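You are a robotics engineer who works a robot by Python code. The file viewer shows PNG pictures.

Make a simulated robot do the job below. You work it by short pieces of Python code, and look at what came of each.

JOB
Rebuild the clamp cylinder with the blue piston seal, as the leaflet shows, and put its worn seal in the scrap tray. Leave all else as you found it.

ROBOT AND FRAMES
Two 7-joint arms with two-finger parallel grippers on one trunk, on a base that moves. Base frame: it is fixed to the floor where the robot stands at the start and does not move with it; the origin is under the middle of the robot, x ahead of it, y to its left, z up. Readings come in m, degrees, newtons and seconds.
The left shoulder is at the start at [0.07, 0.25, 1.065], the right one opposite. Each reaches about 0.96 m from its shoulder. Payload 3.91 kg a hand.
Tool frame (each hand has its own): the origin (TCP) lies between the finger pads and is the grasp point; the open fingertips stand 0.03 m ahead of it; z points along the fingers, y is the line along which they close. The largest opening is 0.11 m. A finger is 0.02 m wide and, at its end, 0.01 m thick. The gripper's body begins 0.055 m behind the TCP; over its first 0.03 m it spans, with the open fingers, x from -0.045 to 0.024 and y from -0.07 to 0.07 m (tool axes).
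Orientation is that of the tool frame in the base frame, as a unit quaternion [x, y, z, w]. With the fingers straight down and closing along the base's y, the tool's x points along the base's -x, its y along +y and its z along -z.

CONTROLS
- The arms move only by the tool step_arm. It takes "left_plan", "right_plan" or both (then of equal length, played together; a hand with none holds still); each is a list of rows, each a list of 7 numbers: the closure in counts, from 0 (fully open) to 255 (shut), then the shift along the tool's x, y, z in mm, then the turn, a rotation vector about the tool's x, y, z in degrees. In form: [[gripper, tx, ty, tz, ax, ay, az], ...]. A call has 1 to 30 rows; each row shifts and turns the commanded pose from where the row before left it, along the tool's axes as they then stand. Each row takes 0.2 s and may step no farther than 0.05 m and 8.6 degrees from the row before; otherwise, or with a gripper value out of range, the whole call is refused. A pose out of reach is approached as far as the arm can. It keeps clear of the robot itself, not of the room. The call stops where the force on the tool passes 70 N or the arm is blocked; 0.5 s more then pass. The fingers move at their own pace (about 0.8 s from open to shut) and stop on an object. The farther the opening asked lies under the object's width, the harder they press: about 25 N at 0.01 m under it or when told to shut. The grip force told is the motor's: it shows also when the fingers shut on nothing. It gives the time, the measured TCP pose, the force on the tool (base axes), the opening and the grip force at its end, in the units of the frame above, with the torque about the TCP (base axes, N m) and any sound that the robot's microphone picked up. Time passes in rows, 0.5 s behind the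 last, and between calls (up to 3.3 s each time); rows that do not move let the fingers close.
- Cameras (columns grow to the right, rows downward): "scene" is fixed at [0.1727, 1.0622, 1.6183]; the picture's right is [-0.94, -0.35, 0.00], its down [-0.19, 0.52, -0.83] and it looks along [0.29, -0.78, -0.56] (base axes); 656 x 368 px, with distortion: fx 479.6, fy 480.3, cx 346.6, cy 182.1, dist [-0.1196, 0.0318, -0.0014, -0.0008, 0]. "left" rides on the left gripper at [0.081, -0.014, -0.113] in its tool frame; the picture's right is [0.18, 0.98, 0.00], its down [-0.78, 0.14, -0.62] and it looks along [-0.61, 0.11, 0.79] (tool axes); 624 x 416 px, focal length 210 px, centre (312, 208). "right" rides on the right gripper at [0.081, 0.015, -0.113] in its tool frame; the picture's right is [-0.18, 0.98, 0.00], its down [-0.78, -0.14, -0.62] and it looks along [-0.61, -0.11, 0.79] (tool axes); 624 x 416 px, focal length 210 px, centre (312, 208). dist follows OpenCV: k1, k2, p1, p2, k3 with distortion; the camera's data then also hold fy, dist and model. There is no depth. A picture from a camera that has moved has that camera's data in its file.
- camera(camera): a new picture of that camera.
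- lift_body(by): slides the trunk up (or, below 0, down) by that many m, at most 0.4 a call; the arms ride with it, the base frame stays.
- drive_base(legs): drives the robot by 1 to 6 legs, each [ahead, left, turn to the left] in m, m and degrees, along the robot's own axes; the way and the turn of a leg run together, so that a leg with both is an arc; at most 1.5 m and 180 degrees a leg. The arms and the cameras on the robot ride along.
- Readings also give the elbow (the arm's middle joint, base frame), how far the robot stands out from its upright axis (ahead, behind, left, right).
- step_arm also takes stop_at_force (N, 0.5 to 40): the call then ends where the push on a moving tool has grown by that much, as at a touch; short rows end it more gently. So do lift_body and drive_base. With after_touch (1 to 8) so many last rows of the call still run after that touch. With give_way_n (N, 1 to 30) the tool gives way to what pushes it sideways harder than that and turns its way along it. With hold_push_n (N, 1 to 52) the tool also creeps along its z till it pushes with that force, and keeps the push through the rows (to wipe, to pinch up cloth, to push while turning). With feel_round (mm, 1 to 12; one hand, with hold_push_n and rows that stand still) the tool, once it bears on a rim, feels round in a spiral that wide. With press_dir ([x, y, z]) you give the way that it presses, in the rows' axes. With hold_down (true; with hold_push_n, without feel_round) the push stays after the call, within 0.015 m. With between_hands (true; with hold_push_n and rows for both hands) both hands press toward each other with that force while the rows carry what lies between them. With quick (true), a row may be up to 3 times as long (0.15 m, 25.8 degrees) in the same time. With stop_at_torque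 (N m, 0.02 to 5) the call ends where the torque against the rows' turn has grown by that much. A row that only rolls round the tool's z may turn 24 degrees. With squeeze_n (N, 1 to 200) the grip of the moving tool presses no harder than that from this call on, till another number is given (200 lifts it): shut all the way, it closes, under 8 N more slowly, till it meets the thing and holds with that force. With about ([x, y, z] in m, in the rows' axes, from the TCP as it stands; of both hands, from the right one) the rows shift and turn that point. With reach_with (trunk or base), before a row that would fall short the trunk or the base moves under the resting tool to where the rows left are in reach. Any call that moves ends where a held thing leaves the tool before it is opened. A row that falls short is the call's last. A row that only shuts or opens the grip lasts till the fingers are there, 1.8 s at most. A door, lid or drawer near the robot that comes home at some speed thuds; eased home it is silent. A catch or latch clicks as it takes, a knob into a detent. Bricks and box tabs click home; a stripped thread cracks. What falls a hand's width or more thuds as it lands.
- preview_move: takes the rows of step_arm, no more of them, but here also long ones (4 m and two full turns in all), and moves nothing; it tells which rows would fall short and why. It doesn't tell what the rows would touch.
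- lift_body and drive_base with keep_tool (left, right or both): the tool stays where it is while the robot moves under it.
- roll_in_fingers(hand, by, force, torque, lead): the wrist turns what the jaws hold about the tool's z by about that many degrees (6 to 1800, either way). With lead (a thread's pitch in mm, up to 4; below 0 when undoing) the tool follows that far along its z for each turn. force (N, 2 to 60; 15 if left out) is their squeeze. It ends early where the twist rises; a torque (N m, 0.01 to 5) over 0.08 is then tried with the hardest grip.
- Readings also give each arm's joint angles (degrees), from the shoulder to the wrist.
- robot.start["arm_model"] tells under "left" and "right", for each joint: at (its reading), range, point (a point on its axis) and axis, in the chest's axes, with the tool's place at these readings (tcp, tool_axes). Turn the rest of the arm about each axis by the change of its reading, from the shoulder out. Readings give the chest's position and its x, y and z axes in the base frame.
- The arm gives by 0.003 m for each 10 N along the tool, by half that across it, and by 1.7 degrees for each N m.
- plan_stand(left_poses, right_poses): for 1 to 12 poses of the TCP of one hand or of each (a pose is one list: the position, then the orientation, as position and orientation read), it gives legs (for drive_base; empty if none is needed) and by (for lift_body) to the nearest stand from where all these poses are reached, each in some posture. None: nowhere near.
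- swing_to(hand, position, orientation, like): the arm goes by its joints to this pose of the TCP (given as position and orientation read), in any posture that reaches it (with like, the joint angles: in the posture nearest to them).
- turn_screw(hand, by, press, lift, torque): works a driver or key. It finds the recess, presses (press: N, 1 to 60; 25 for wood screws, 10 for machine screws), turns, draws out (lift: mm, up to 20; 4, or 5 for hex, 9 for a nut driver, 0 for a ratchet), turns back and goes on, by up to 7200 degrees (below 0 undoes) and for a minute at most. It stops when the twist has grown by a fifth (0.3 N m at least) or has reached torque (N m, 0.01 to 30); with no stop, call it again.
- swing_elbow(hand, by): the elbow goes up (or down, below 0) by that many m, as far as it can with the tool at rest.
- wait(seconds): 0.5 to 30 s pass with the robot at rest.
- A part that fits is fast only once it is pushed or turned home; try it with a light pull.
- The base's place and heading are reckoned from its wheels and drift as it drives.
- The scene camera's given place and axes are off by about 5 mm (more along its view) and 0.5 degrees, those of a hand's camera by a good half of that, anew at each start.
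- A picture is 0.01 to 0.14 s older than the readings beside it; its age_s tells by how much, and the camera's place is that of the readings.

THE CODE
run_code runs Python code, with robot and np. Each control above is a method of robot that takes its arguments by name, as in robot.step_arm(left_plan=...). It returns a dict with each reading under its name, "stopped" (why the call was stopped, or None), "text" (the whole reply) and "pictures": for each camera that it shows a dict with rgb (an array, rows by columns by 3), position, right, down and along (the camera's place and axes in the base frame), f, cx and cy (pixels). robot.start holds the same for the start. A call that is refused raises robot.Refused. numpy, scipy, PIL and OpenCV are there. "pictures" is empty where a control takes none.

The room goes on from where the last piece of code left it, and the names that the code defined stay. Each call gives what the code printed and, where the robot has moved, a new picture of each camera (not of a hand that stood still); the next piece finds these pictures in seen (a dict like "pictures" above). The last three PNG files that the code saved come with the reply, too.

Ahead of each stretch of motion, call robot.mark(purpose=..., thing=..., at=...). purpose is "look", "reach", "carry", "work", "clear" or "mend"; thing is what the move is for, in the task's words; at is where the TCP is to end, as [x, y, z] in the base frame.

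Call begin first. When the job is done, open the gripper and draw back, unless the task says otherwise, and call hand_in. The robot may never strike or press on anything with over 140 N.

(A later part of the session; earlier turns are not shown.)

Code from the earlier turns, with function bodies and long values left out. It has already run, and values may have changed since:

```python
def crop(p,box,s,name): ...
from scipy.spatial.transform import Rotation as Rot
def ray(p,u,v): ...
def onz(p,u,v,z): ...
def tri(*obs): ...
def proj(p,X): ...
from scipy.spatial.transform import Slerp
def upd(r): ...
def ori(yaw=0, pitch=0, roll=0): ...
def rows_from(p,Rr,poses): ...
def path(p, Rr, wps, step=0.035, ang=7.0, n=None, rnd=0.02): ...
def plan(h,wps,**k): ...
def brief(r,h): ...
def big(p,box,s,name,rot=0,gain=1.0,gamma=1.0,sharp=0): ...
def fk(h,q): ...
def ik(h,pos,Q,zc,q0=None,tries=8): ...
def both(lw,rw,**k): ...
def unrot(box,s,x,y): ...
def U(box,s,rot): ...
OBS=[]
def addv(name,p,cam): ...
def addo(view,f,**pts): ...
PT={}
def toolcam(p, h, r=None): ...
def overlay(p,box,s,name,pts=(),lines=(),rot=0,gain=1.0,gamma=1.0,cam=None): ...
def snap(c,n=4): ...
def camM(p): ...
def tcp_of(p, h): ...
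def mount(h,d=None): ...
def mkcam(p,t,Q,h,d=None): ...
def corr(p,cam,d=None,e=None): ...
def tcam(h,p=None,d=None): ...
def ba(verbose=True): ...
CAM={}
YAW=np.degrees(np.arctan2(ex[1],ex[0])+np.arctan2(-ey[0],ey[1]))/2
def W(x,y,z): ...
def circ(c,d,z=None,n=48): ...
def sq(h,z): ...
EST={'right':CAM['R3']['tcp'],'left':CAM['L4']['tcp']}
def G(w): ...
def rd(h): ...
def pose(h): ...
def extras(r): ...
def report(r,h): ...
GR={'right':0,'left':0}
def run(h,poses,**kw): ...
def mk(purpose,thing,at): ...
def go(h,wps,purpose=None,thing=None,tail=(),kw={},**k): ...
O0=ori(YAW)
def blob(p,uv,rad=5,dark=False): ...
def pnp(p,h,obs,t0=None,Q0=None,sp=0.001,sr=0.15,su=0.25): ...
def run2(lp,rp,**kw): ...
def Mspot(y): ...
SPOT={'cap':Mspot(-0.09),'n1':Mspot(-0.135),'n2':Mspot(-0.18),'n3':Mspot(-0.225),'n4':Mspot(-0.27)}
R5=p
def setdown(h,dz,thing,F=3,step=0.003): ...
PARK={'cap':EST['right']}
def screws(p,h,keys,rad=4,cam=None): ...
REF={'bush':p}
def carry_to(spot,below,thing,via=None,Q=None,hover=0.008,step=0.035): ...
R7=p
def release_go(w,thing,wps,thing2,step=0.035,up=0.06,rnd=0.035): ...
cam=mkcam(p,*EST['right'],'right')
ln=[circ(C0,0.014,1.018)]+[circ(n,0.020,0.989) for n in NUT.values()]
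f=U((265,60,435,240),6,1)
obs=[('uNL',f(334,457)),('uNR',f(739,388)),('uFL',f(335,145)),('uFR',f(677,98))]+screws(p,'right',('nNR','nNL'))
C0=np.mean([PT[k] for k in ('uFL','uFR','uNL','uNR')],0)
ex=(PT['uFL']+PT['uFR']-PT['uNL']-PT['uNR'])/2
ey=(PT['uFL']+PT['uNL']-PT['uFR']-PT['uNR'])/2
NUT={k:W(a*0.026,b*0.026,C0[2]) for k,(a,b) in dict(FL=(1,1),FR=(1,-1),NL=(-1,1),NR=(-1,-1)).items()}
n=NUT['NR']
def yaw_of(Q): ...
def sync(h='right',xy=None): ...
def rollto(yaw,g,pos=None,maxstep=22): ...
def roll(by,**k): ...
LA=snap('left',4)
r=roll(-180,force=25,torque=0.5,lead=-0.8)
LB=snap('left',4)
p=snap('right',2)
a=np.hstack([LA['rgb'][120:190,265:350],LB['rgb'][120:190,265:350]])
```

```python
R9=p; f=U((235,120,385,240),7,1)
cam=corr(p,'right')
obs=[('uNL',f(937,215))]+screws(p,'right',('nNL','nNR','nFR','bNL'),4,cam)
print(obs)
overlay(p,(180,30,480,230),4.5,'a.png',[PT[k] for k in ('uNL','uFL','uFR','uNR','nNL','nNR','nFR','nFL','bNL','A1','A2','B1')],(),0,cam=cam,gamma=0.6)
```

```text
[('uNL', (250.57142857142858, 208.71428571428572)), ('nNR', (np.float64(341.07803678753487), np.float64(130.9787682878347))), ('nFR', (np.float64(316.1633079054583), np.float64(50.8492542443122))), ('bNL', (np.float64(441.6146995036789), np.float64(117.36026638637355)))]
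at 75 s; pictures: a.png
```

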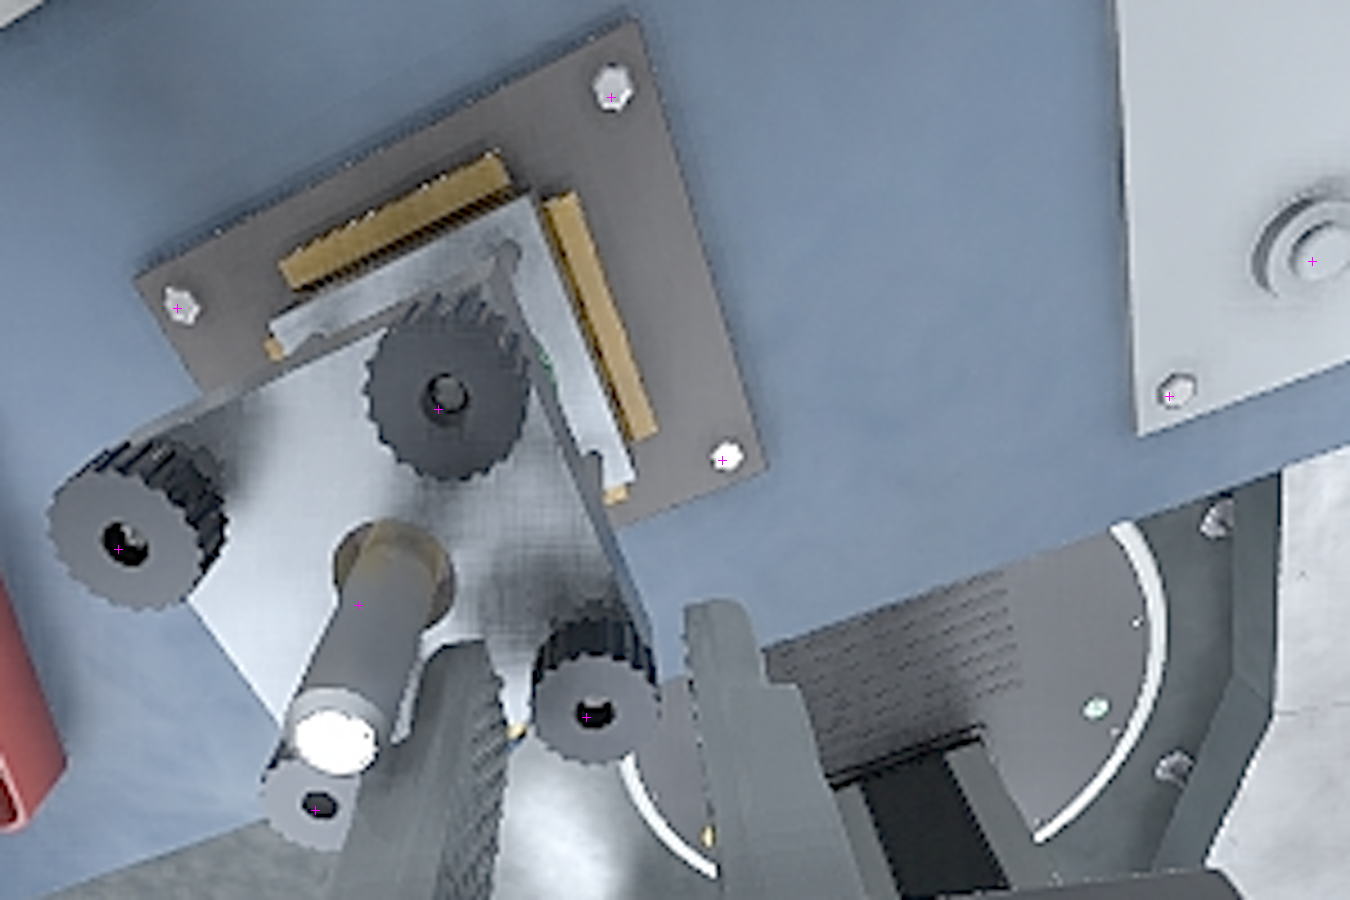

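```python
addv('R9',R9,'right'); f9=U((180,30,480,230),4.5,0)
addo('R9',f9,uNL=(320,804),uFL=(125,544),uFR=(447,396),nFR=(613,87),nFL=(182,305),nNR=(727,456),bNL=(1177,390),cNL=(1140,436))
ba(False)
C0=np.mean([PT[k] for k in ('uFL','uFR','uNL','uNR')],0)
ex=(PT['uFL']+PT['uFR']-PT['uNL']-PT['uNR'])/2; ey=(PT['uFL']+PT['uNL']-PT['uFR']-PT['uNR'])/2
print(C0,np.degrees(np.arctan2(ex[1],ex[0])+np.arctan2(-ey[0],ey[1]))/2,np.linalg.norm(ex),np.linalg.norm(ey),[PT[k] for k in ('uFL','uFR','uNL','uNR')],mount('right')[0])
NUT={k:W(a*0.026,b*0.026,C0[2]) for k,(a,b) in dict(FL=(1,1),FR=(1,-1),NL=(-1,1),NR=(-1,-1)).items()}
def z_on_axis(cam,u,v,xy):
    o,d=ray(cam,u,v); s=((xy[:2]-o[:2])@d[:2])/(d[:2]@d[:2]); X=o+s*d; return X[2],(X[:2]-xy[:2])*1000
print(z_on_axis(CAM['R9'],*f9(594,713),PT['uNR']),CAM['R9']['tcp'][0],EST['right'][0])
```

```text
left [-1.   0.1 -3. ] [ 0.02  0.04 -0.05] sd [0.4 0.4 0.4] [0.11 0.1  0.08]
right [ 1.2 -2.9  0.8] [-0.04 -0.01 -0.05] sd [0.2 0.2 0.3] [0.07 0.06 0.06]
scene [2.1 2.4 4.5] [-0.26 -0.2   0.22] sd [2.6 2.7 3.4] [0.11 0.11 0.16]
R0 rms 0.29 worst B2 [-0.1  0.7] [ 0.1 -0.1  0.1] [0.01 0.01 0.03]
R1 rms 0.22 worst A3 [-0.2  0.7] [-0.2 -0.4 -0.1] [ 0.04  0.02 -0.02]
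R2 rms 0.15 worst C2 [-0.3  0.4] [-0.   0.4 -0.6] [-0.02  0.05 -0.02]
R3 rms 0.2 worst nNR [-0.2 -0.7] [-0.1 -0.3  0.5] [-0.05  0.1   0.1 ]
L0 rms 0.3 worst bNL [-1.1  0.1] [ 0.2 -0.4  0.9] [ 0.03 -0.05 -0.02]
L4 rms 0.19 worst cNL [0.3 0.3] [-0.1 -0.1 -0.9] [ 0.06  0.03 -0.02]
S rms 0.2 worst A4 [0.  0.5] [0. 0. 0.] [-0. -0.  0.]
R4 rms 0.15 worst uNL [0.2 0.2] [0.4 0.4 0.1] [ 0.02 -0.02 -0.  ]
R6 rms 0.22 worst nNR [-0.   0.4] [-0.5 -0.2 -0.4] [-0.03 -0.13  0.07]
R8 rms 0.14 worst uNR [ 0.  -0.4] [ 0.6 -0.3  0.6] [ 0.01 -0.05 -0.05]
R7 rms 0.17 worst A3 [-0.  -0.3] [-0.1 -0.   0.2] [0.01 0.01 0.04]
R5 rms 0.11 worst B1 [ 0.  -0.1] [ 0.1  0.2 -0.1] [ 0.03 -0.02 -0.12]
R9 rms 0.15 worst cNL [-0.3 -0.1] [-0.4  1.4 -0.1] [ 0.05 -0.01 -0.05]
[0.5815 0.1085 0.9891] -2.930467452595266 0.051874377444649955 0.05167021399732426 [array([0.6086, 0.1331, 0.9893]), array([0.6063, 0.0813, 0.9886]), array([0.557 , 0.1356, 0.9893]), array([0.5542, 0.0842, 0.9891])] [ 0.0804  0.0151 -0.1097]
(np.float64(0.9897670503968303), array([-0.0124, -0.0269])) [0.5554 0.0838 1.0096] [0.554  0.0842 1.0092]
at 75 s; pictures: none, as the robot has not moved
```

```python
def still(ps,n,g=None): return ps+[(ps[-1][0] if g is None else g,ps[-1][1],ps[-1][2])]*n
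def arc(xy,y0,y1,z0,z1,g,maxstep=24.0):
    N=max(1,int(np.ceil(abs(y1-y0)/maxstep-1e-6)))
    return [(g,np.r_[xy[:2],z0+(z1-z0)*(i+1)/N],ori(y0+(y1-y0)*(i+1)/N)) for i in range(N)]
def quiet(h,poses,**kw):
    p,Rr=EST[h]; rows=rows_from(p,Rr,poses)
    r=upd(robot.step_arm(**{h+'_plan':rows},**kw)); GR[h]=poses[-1][0]
    EST[h]=(np.array(poses[-1][1],float),poses[-1][2]); return r
def holeuv(p,uv0=(312,188),rad=6): return blob(p,uv0,rad,dark=True)
GO=G(0.029)
n=NUT['NR']; EST['right']=(CAM['R9']['tcp'][0],ori(yaw_of(CAM['R9']['tcp'][1]))); y0=yaw_of(EST['right'][1])
mk('work','thumb nut',np.r_[n[:2],1.009])
z=1.009
ps=[(G(0.0255),np.r_[n[:2],z],EST['right'][1])]; ps=still(ps,1)+arc(n,y0,-15,z,z,G(0.0255),22)
ps=still(ps,1); ps=still(ps,1,255); ps+=arc(n,-15,100,z,z+0.0014,255,23); ps=still(ps,3)
r=quiet('right',ps)
def nutline(r):
    t,Q=rd('right'); print('t',r['time'],'d',((t-EST['right'][0])*1000).round(1),'yaw',round(yaw_of(Q),1),'Fm',r.get('right_mean force'),'T',r['right_ft_torque'],'gap',r['right_finger_gap'],r['stopped']); extras(r)
nutline(r)
```

```text
t 79.7 d [ 0.5 -2.2 -1.5] yaw 99.8 Fm [2.57, -1.34, -0.14] T [-0.01, -0.04, 0.02] gap 0.0196 None
at 80 s; pictures: scene, right
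```

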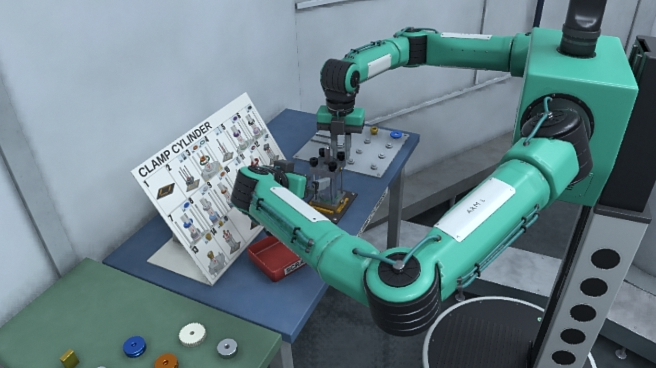

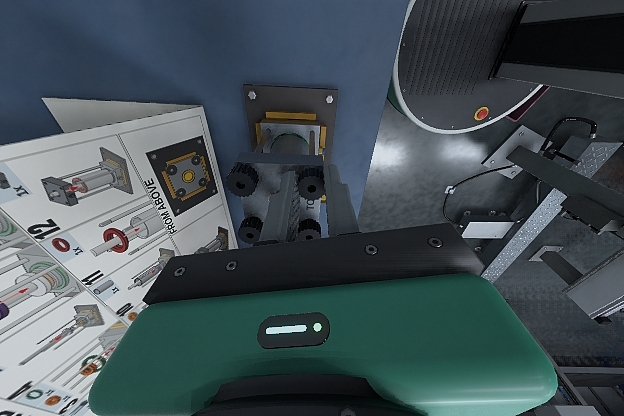

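```python
p=snap('right',4); pl=snap('left',4)
obs=screws(p,'right',('nNR','nFR'),4,corr(p,'right')); print(obs)
cam=mkcam(p,*EST['right'],'right')
overlay(p,(215,70,375,245),7,'a.png',[PT[k] for k in ('uNL','uFL','uFR','uNR','nNR','nFR')],(),180,cam=cam,gamma=0.5)
d=np.clip(128+3*(pl['rgb'].astype(float)-LB['rgb']),0,255).astype(np.uint8)
big(np.hstack([pl['rgb'][0:200,260:380],d[0:200,260:380]]),(0,0,240,200),5,'b.png',180)
print(tcp_of(p,'right')[0],EST['right'][0])
```

```text
[('nNR', (np.float64(329.63325992518867), np.float64(99.59251101697416))), ('nFR', (np.float64(253.7106468793413), np.float64(94.74212146681684)))]
[0.5548 0.0814 1.009 ] [0.5542 0.084  1.0104]
at 80 s; pictures: a.png, b.png
```

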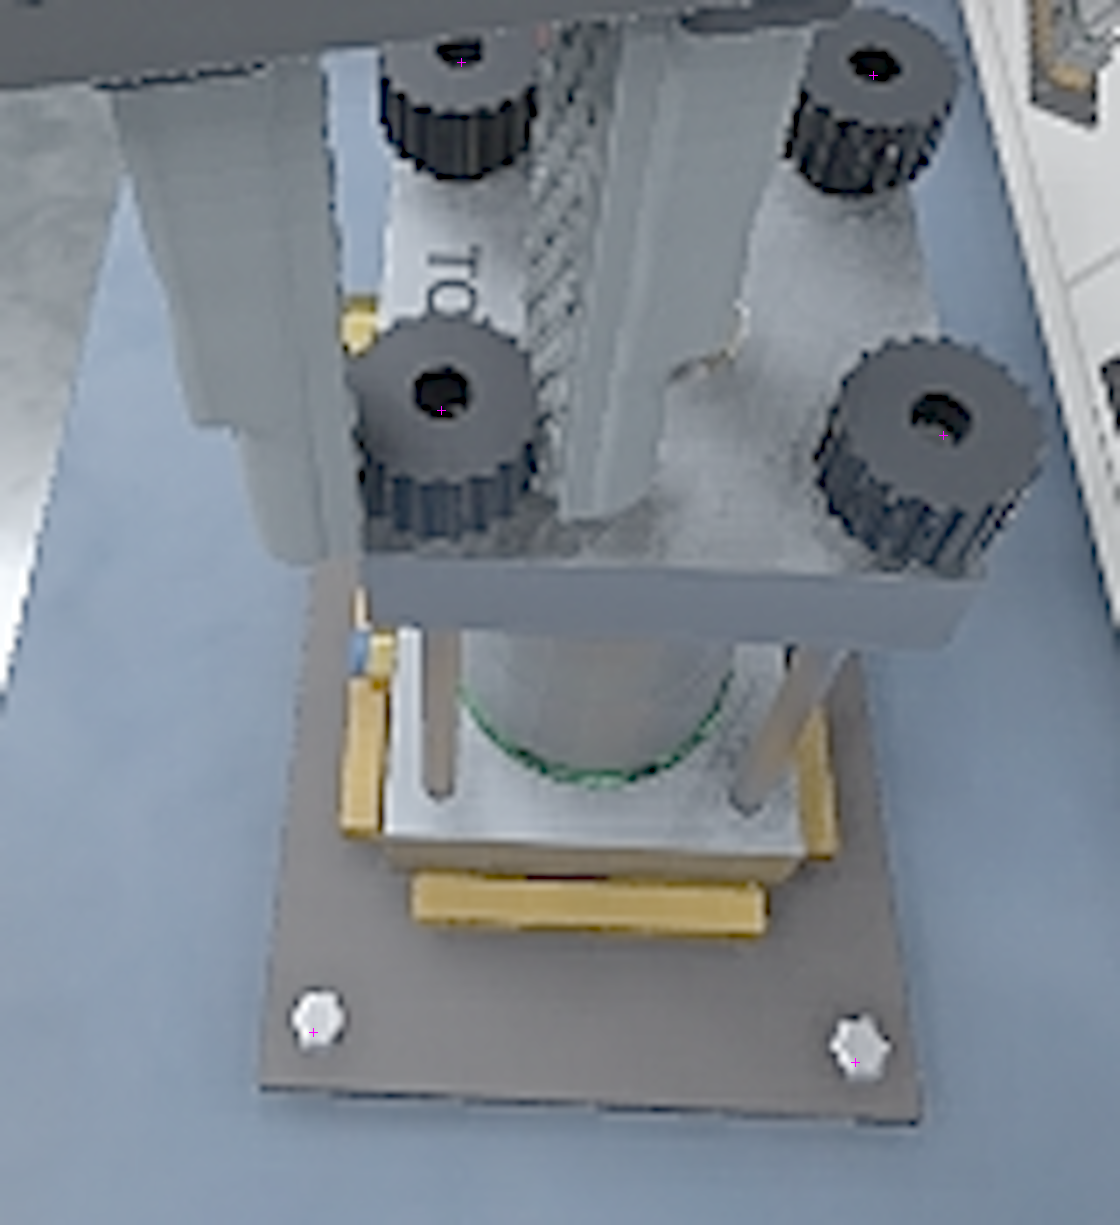

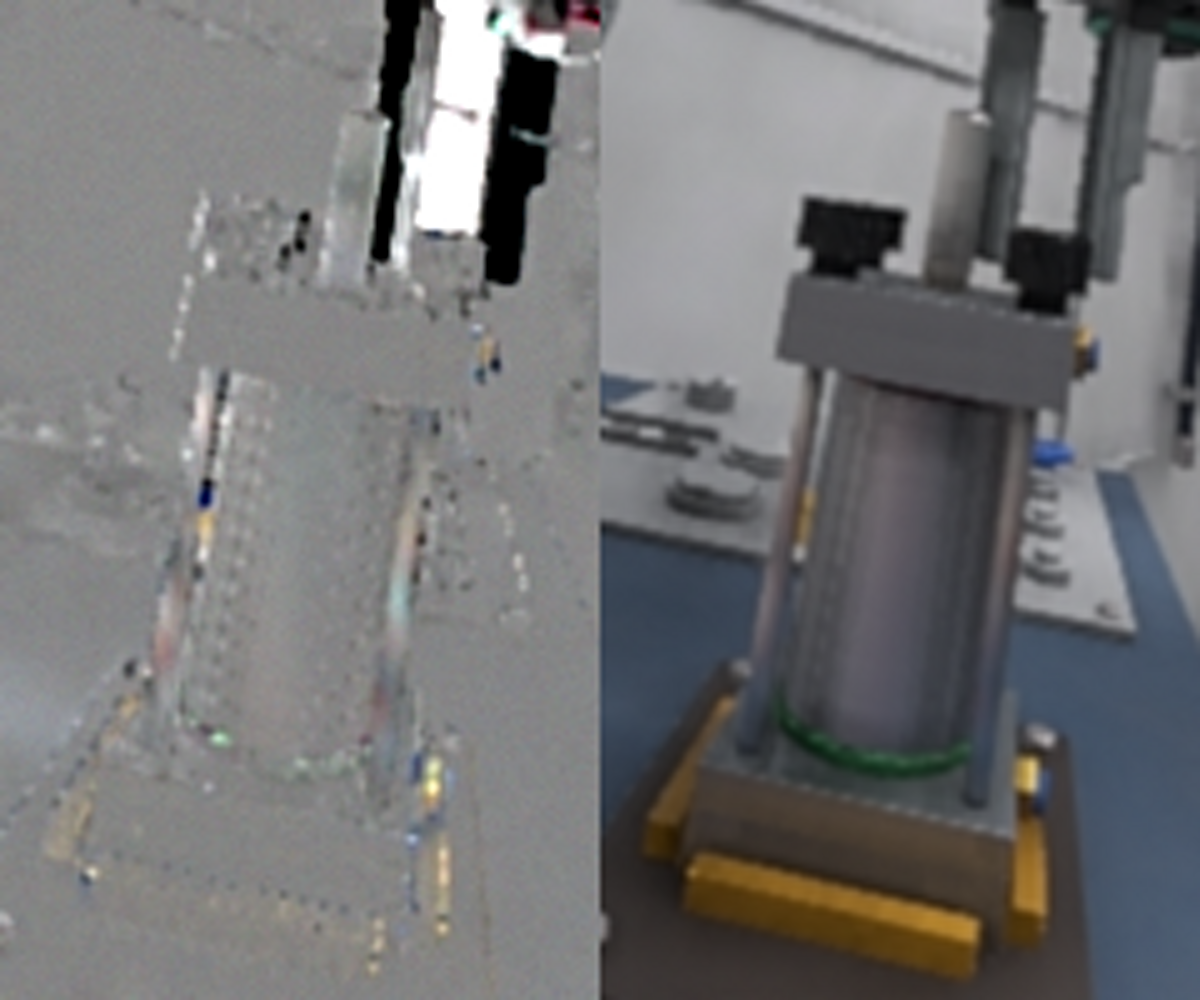

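```python
f=U((215,70,375,245),7,1)
obs=[('uNL',f(459,50)),('uFL',f(875,64)),('uFR',f(940,415)),('nNR',f(317,1018)),('nFR',f(858,1047))]
t0,Q0=tcp_of(p,'right')
tq=pnp(p,'right',obs,t0,Q0); print(tq[0],EST['right'][0])
cam=mkcam(p,*tq,'right'); print(z_on_axis(cam,*f(441,391),PT['uNR']))
```

```text
pnp d(mm) [-0.73  0.8   1.15] drot [0.13 0.22 0.02] sd [0.22 0.35 0.34] res [-0.3  0.1  0.5  0.4 -0.2 -0.3  0.1 -0.   0.2  0.1]
[0.5541 0.0822 1.0101] [0.5542 0.084  1.0104]
(np.float64(0.9896696410160444), array([-0.1201,  0.0012]))
at 80 s; pictures: none, as the robot has not moved
```

```python
def nutrise(p,uv=None):
    # dark holes of held nut and of a neighbour
    a=blob(p,(311.5,188.5),6,dark=True); b=blob(p,(240,185),6,dark=True); c=blob(p,(249.5,235),5,dark=True)
    return np.array([a,b,c])
H=[nutrise(p)]; print(H[0].ravel())
n=NUT['NR']; NS={'xy':n[:2].copy(),'z':1.0101,'turn':385}
EST['right']=(np.array([0.5537,0.0826,1.0101]),ori(100))
def stroke(ya,yb,lead,gain=0.08,pause=2):
    xy=NS['xy']; z=NS['z']; t,Q=EST['right']; y0=ya+((yaw_of(Q)-ya+180)%360-180); dz=lead*(yb-ya)/360
    ps=[]
    if GR['right']>200: ps=[(GO,t,Q)]
    if abs(y0-ya)>1: ps+=arc(xy,y0,ya,t[2],z,GO); ps=still(ps,1)
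    ps=ps+[(255,*(ps[-1][1:] if ps else (t,Q)))]
    ps+=arc(xy,ya,yb,z,z+dz,255); ps=still(ps,pause)
    r=quiet('right',ps); NS['z']=z+dz; NS['turn']+=yb-ya; nutline(r); return r
def pull(mm=3.0,F=2.5):
    t,Q=EST['right']; N=int(mm/0.6)
    r=quiet('right',[(255,t+[0,0,mm*1e-3*(i+1)/N],Q) for i in range(N)]+[(255,t+[0,0,mm*1e-3],Q)]*2,stop_at_force=F)
    print('pull: F',r['right_ft_force'],r.get('right_mean force'),'z',rd('right')[0][2],'from',t[2],'stopped',(r['stopped'] or '')[:22]); 
    if r['stopped']: EST['right']=(np.r_[t[:2],rd('right')[0][2]],Q)
    return r
for i in range(3):
    r=stroke(-17,103,0.0009); p=snap('right',3); H.append(nutrise(p)); print(NS['turn'],H[-1].ravel())
r=pull()
big(p,(215,120,375,245),7,'a.png',180,gamma=0.5)
```

```text
[311.3564 188.3329 239.837  185.1748 249.4741 235.1181]
t 83.6 d [-0.6  2.1 -0.3] yaw 102.9 Fm [1.09, -1.59, -0.35] T [0.02, -0.06, 0.01] gap 0.0198 None
505 [311.1482 187.68   239.3021 180.8295 245.7911 231.6668]
t 87.5 d [-0.6  1.2 -0.3] yaw 102.9 Fm [2.37, -3.31, 0.24] T [-0.04, -0.03, -0.02] gap 0.0192 None
625 [311.2361 187.0273 239.6812 179.8492 246.065  230.7809]
t 91.7 d [-0.5  1.3 -0.1] yaw 103.1 Fm [-0.55, -2.39, 0.03] T [-0.01, -0.01, -0.03] gap 0.0192 None
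745 [311.0898 186.39   239.7782 179.168  246.1295 229.9321]
pull: F [3.3, -1.2, -0.1] None z 1.0109 from 1.011 stopped stopped in row 3 (righ
at 93 s; pictures: scene, right, a.png
```

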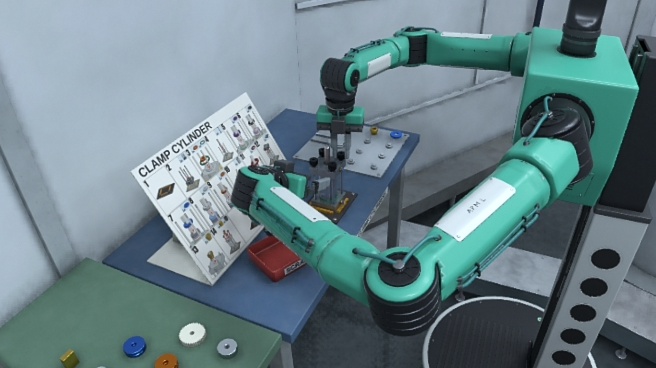

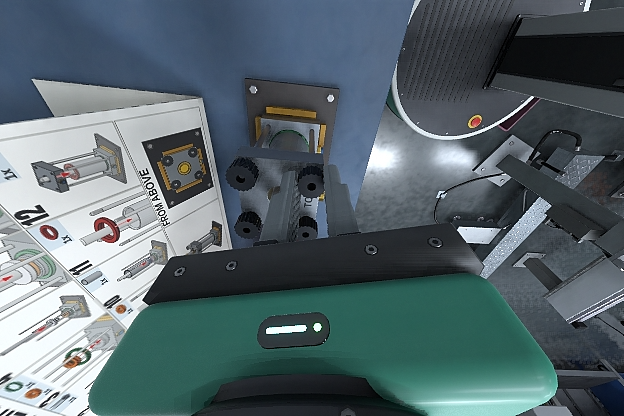

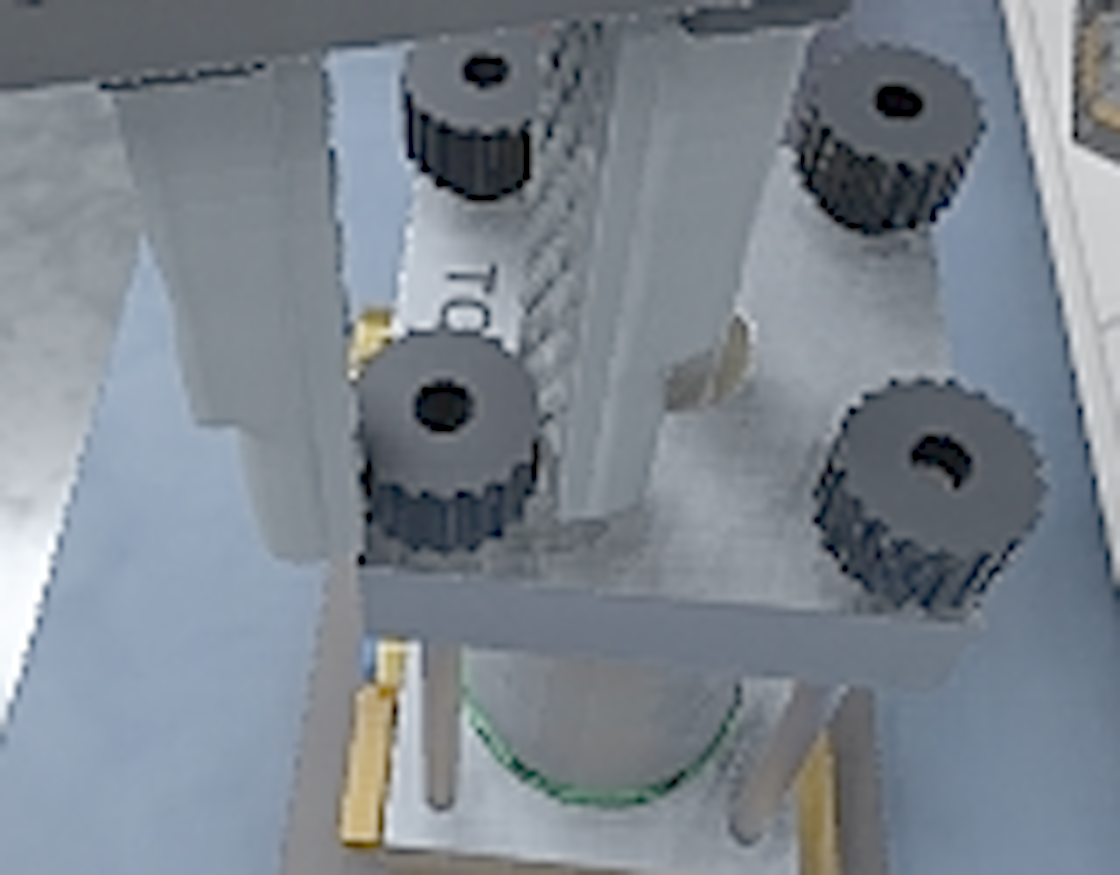

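```python
def pull(mm=2.0):
    t,Q=EST['right']
    r=quiet('right',still([(255,t+[0,0,mm*1e-3*(i+1)/2],Q) for i in range(2)],4)); nutline(r); return r
r=pull(2.0); p=snap('right',3); print(nutrise(p).ravel())
```

```text
t 94.2 d [-2.3  1.2 -1.4] yaw 102.9 Fm [2.56, -2.41, -3.26] T [-0.12, -0.09, 0.04] gap 0.0192 None
[311.0772 186.3914 239.7094 179.2112 246.1406 229.9716]
at 94 s; pictures: scene
```

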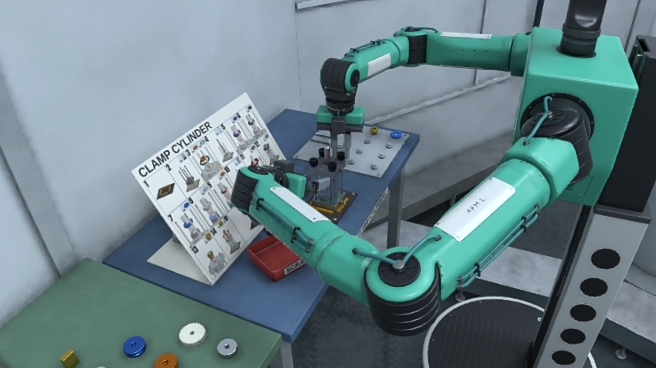

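```python
def toolxy(p,uv,zt):
    c=tcam('right',p); return onz(c,*uv,zt)
t,Q=EST['right']; z=NS['z']-0.0006; NS['z']=z
r=quiet('right',[(GO,np.r_[t[:2],z],Q)]*2); nutline(r); p=snap('right',3); a=nutrise(p); print(a.ravel(),toolxy(p,a[0],0.0215))
r=quiet('right',still(arc(NS['xy'],103,-17,z,z,GO),2)); nutline(r); p2=snap('right',3); b=blob(p2,(311.5,187),6,dark=True); print(b,toolxy(p2,b,0.0215))
big(np.hstack([p['rgb'][150:230,270:355],p2['rgb'][150:230,270:355]]),(0,0,170,80),7,'a.png',180,gamma=0.5)
```

```text
t 95.0 d [-2.8  0.9  1.1] yaw 102.9 Fm None T [0.0, 0.0, 0.02] gap 0.0294 None
[309.9307 185.5993 237.769  178.2644 244.6197 229.9802] [ 0.     -0.0011  0.0215]
t 96.5 d [-0.1  2.3 -0.2] yaw -17.1 Fm [0.01, 0.33, -0.07] T [0.0, -0.02, 0.01] gap 0.0294 None
(np.float64(310.1560283753936), np.float64(187.33037824948548)) [-0.0015 -0.0012  0.0215]
at 97 s; pictures: scene, right, a.png
```

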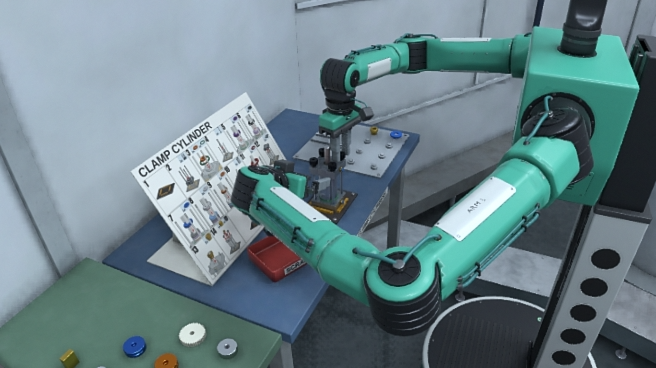

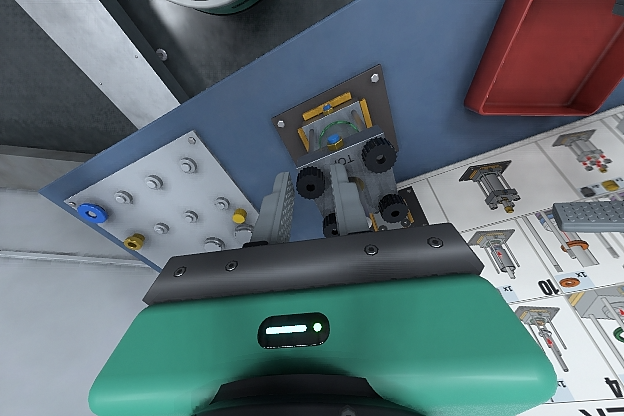

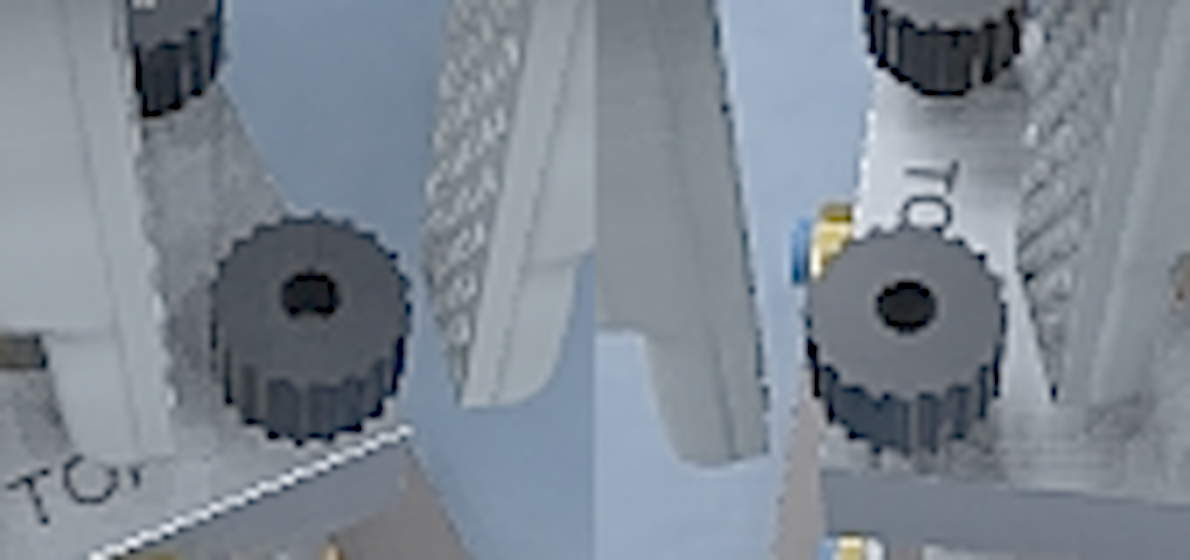

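```python
NS['xy']=NS['xy']+[0.0011,-0.0013]
def stroke(ya,yb,lead,pull=0.0,pause=2):
    xy=NS['xy']; z=NS['z']; t,Q=EST['right']; y0=ya+((yaw_of(Q)-ya+180)%360-180); dz=lead*(yb-ya)/360
    ps=[]
    if GR['right']>200: ps=[(GO,np.r_[t[:2],min(z,t[2])],Q)]
    if abs(y0-ya)>1: ps+=arc(xy,y0,ya,z,z,GO); ps=still(ps,1)
    ps+=[(255,np.r_[xy,z],ori(ya))]
    ps+=arc(xy,ya,yb,z,z+dz+pull,255); ps=still(ps,4 if pull else pause)
    r=quiet('right',ps); NS['z']=z+dz; NS['turn']+=yb-ya; nutline(r); return r
for i in range(6):
    r=stroke(-17,103,0.0008,pull=0.002 if i%3==2 else 0,pause=1); p=snap('right',2); a=nutrise(p); print('   ',NS['turn'],a.ravel(),round(a[0,1]-a[1,1],2))
    if r['stopped'] or (i%3==2 and r['right_mean force'][2]>-1.2): break
big(p,(215,120,375,245),7,'a.png',180,gamma=0.5)
```

```text
t 98.2 d [-0.4  0.6  0. ] yaw 103.0 Fm None T [0.05, -0.03, -0.01] gap 0.0201 None
    865 [311.045  186.4467 239.544  179.9304 246.8029 230.7256] 6.52
t 102.0 d [-1.3  0.8  2.6] yaw 103.0 Fm None T [0.0, 0.02, 0.01] gap 0.0194 None
    985 [311.1154 186.7831 239.8351 179.9543 246.9458 230.7637] 6.83
t 106.2 d [-2.   0.1 -0.9] yaw 102.9 Fm [-0.23, -0.33, -4.38] T [0.05, 0.04, 0.06] gap 0.0194 None
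    1105 [311.0195 186.5846 239.9026 179.7647 247.4508 230.3616] 6.82
t 110.1 d [-2.   0.4  1.2] yaw 102.9 Fm None T [-0.03, -0.01, 0.0] gap 0.0199 None
    1225 [311.0399 186.175  239.9401 178.929  247.3705 229.9323] 7.25
t 113.9 d [0.1 0.9 1.2] yaw 102.9 Fm None T [0.03, -0.03, 0.0] gap 0.0191 None
    1345 [311.1732 186.0527 240.7226 178.6124 247.9492 229.2684] 7.44
t 118.2 d [-0.6  1.4  2.2] yaw 103.1 Fm [0.08, 0.03, -0.43] T [0.02, 0.01, 0.03] gap 0.0194 None
    1465 [311.1318 185.8436 241.2536 177.3514 248.1561 227.4042] 8.49
at 118 s; pictures: scene, right, a.png
```

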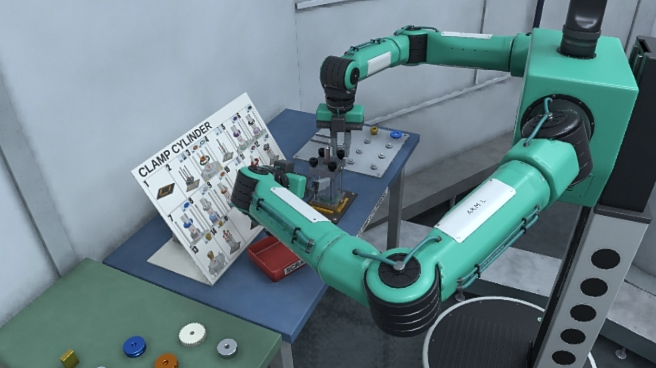

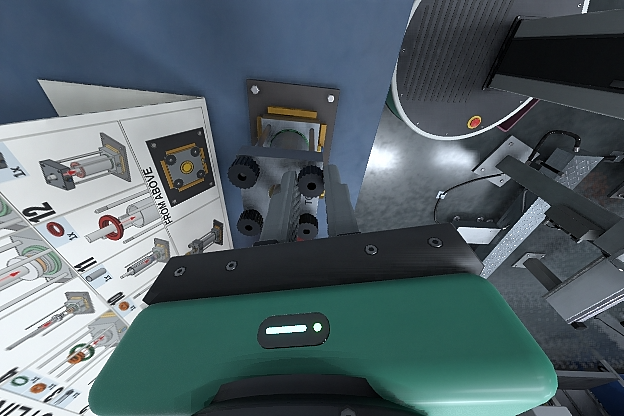

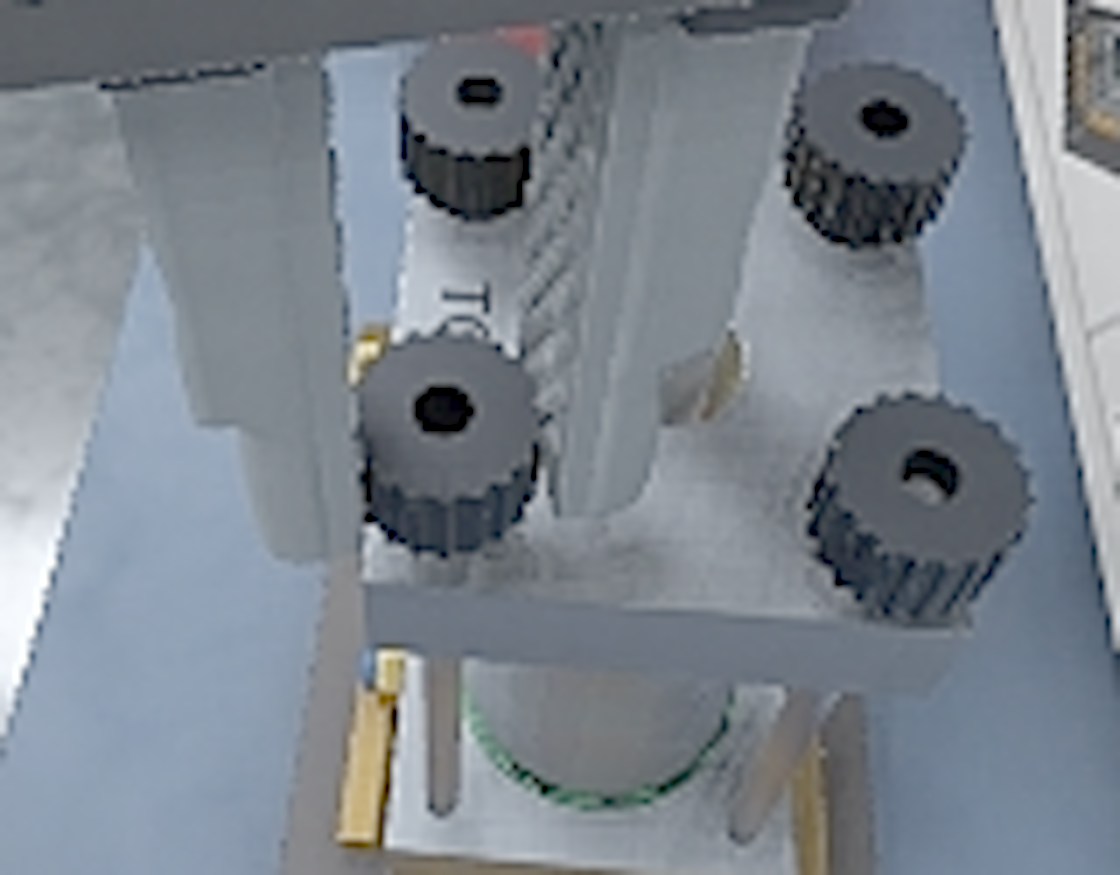

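```python
REF['nut']=p
def park_nut(name,spot,yaw):
    t,Q=EST['right']; Qe=ori(yaw)
    r=go('right',[(255,t+[0,0,0.02],Q)],'carry','thumb nut',step=0.008,kw=dict(stop_at_force=6))
    if r['stopped']: return r
    t,Q=EST['right']; mid=Slerp([0,1],Rot.concatenate([Q,Qe]))
    wps=[(255,np.r_[t[:2],1.068],mid(0.08)),(255,np.array([0.60,0.0,1.065]),mid(0.45)),(255,spot+[0,0.01,0.11],Qe),(255,spot+[0,0,0.075],Qe),(255,spot+[0,0,0.049],Qe)]
    mk('carry','thumb nut',spot+[0,0,0.041]); go('right',wps,step=0.035,rnd=0.035,ang=7.5)
    r=setdown('right',0.015,'thumb nut',F=3); PARK[name]=EST['right']; return r
r=park_nut('n1',SPOT['n1'],YAW)
p=snap('right',3); big(p,(215,100,405,240),6,'a.png',180,gamma=0.7); print(blob(p,(311.5,187),6,dark=True))
```

```text
right t=119.5 read [0.5544 0.0853 1.036 ] d_est(mm) [-0.9  2.6  2. ] drot [-0.25  0.05  0.07] F [-0.5, -0.1, -0.1] T [-0.01, -0.02, -0.01] gap 0.0194 grip 25.1 stopped None
right t=123.5 read [ 0.6249 -0.1341  0.8944] d_est(mm) [-0.1  0.9  2.4] drot [0.12 0.23 0.21] F [0.5, 0.4, -0.2] T [0.01, -0.05, 0.0] gap 0.0194 grip 24.9 stopped None
right t=125.3 read [ 0.6244 -0.1325  0.8853] d_est(mm) [-0.6  2.5  8.3] drot [-0.11  0.23 -0.25] F [1.0, -0.5, -1.0] T [-0.01, -0.01, 0.02] gap 0.0194 grip 25.0 stopped stopped in row 7 (right hand): the force on the tool changed by as much as was asked; the commanded pose now lies on the row's line, as far along as the tool got
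  >> ["stopped in row 7 (right hand): the force on the tool changed by as much as was asked; the commanded pose now lies on the row's line, as far along as the tool got"]
(np.float64(311.4401125139762), np.float64(186.0524517834387))
at 125 s; pictures: scene, right, a.png
```

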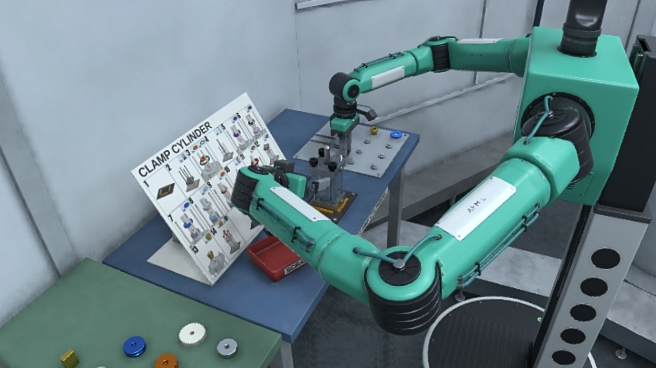

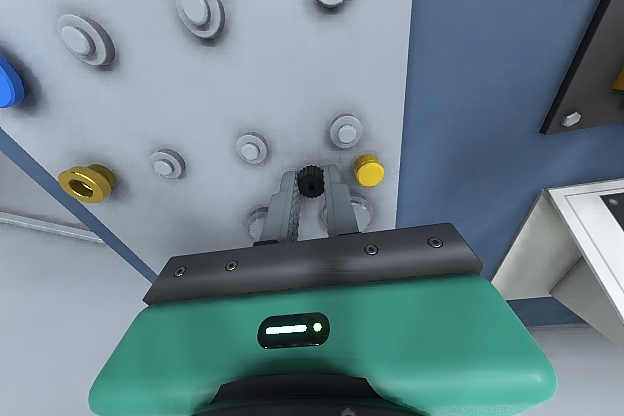

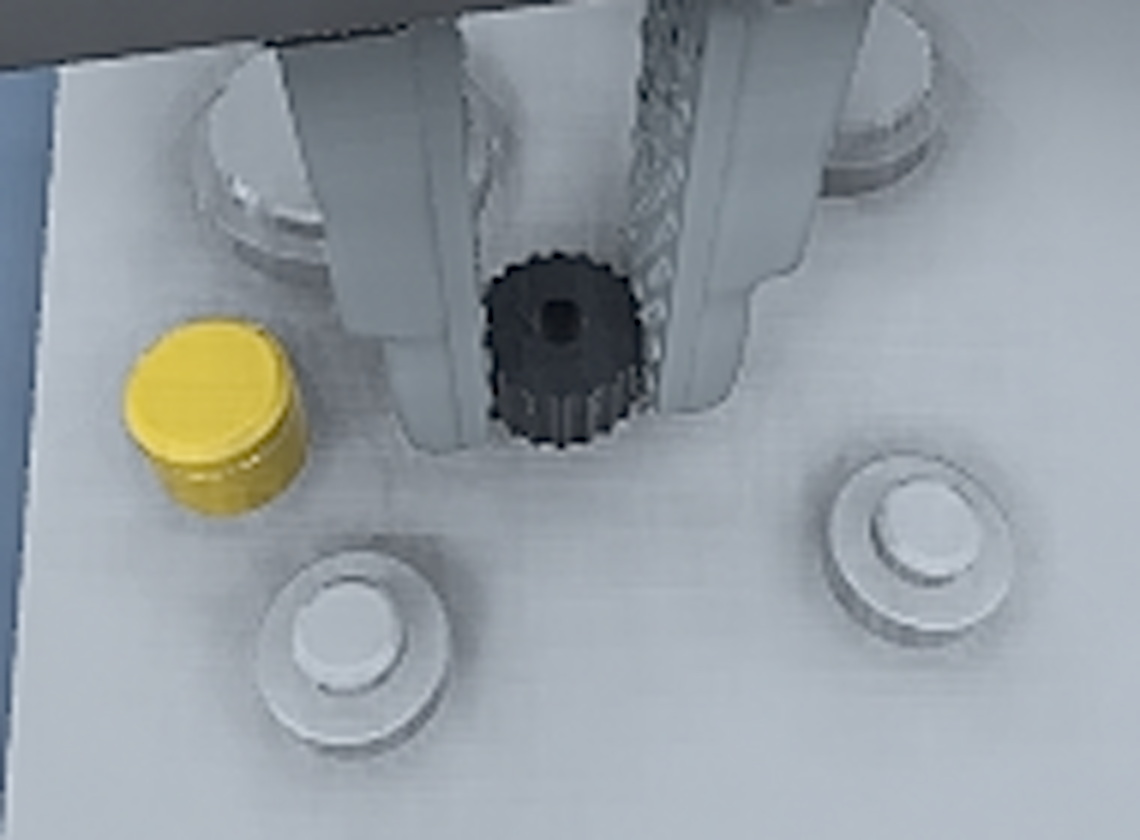

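```python
PIC={'n1':p}
def to_nut(key,yaw,prev):
    n=NUT[key]; t,Q=EST['right']; Qe=ori(yaw); mid=Slerp([0,1],Rot.concatenate([Q,Qe]))
    r=release_go(0.032,prev,[(GO,np.array([0.60,0.0,1.068]),mid(0.6)),(GO,np.r_[n[:2],1.068],Qe),(GO,np.r_[n[:2],1.024],Qe)],'thumb nut',rnd=0.018)
    p=snap('right',3); cam=mkcam(p,*EST['right'],'right')
    overlay(p,(200,60,420,245),5.5,'a.png',[PT[k] for k in ('uNL','uFL','uFR','uNR','nNR','nFR','nNL','nFL')],(),180,cam=cam,gamma=0.5)
    return p
p=to_nut('FL',-17,'thumb nut'); fN=U((200,60,420,245),5.5,1)
```

```text
right t=126.0 read [ 0.6248 -0.133   0.8855] d_est(mm) [-0.2  2.   0.2] drot [-0.11  0.35 -0.25] F [-0.5, -0.5, 0.6] T [0.0, -0.03, 0.0] gap 0.0324 grip 0.0 stopped None
right t=129.2 read [0.6087 0.1354 1.0216] d_est(mm) [-0.2  2.3 -2.4] drot [ 0.03  0.23 -0.02] F [0.2, -0.2, 0.1] T [0.02, -0.01, -0.02] gap 0.0292 grip 0.1 stopped None
at 129 s; pictures: scene, right, a.png
```

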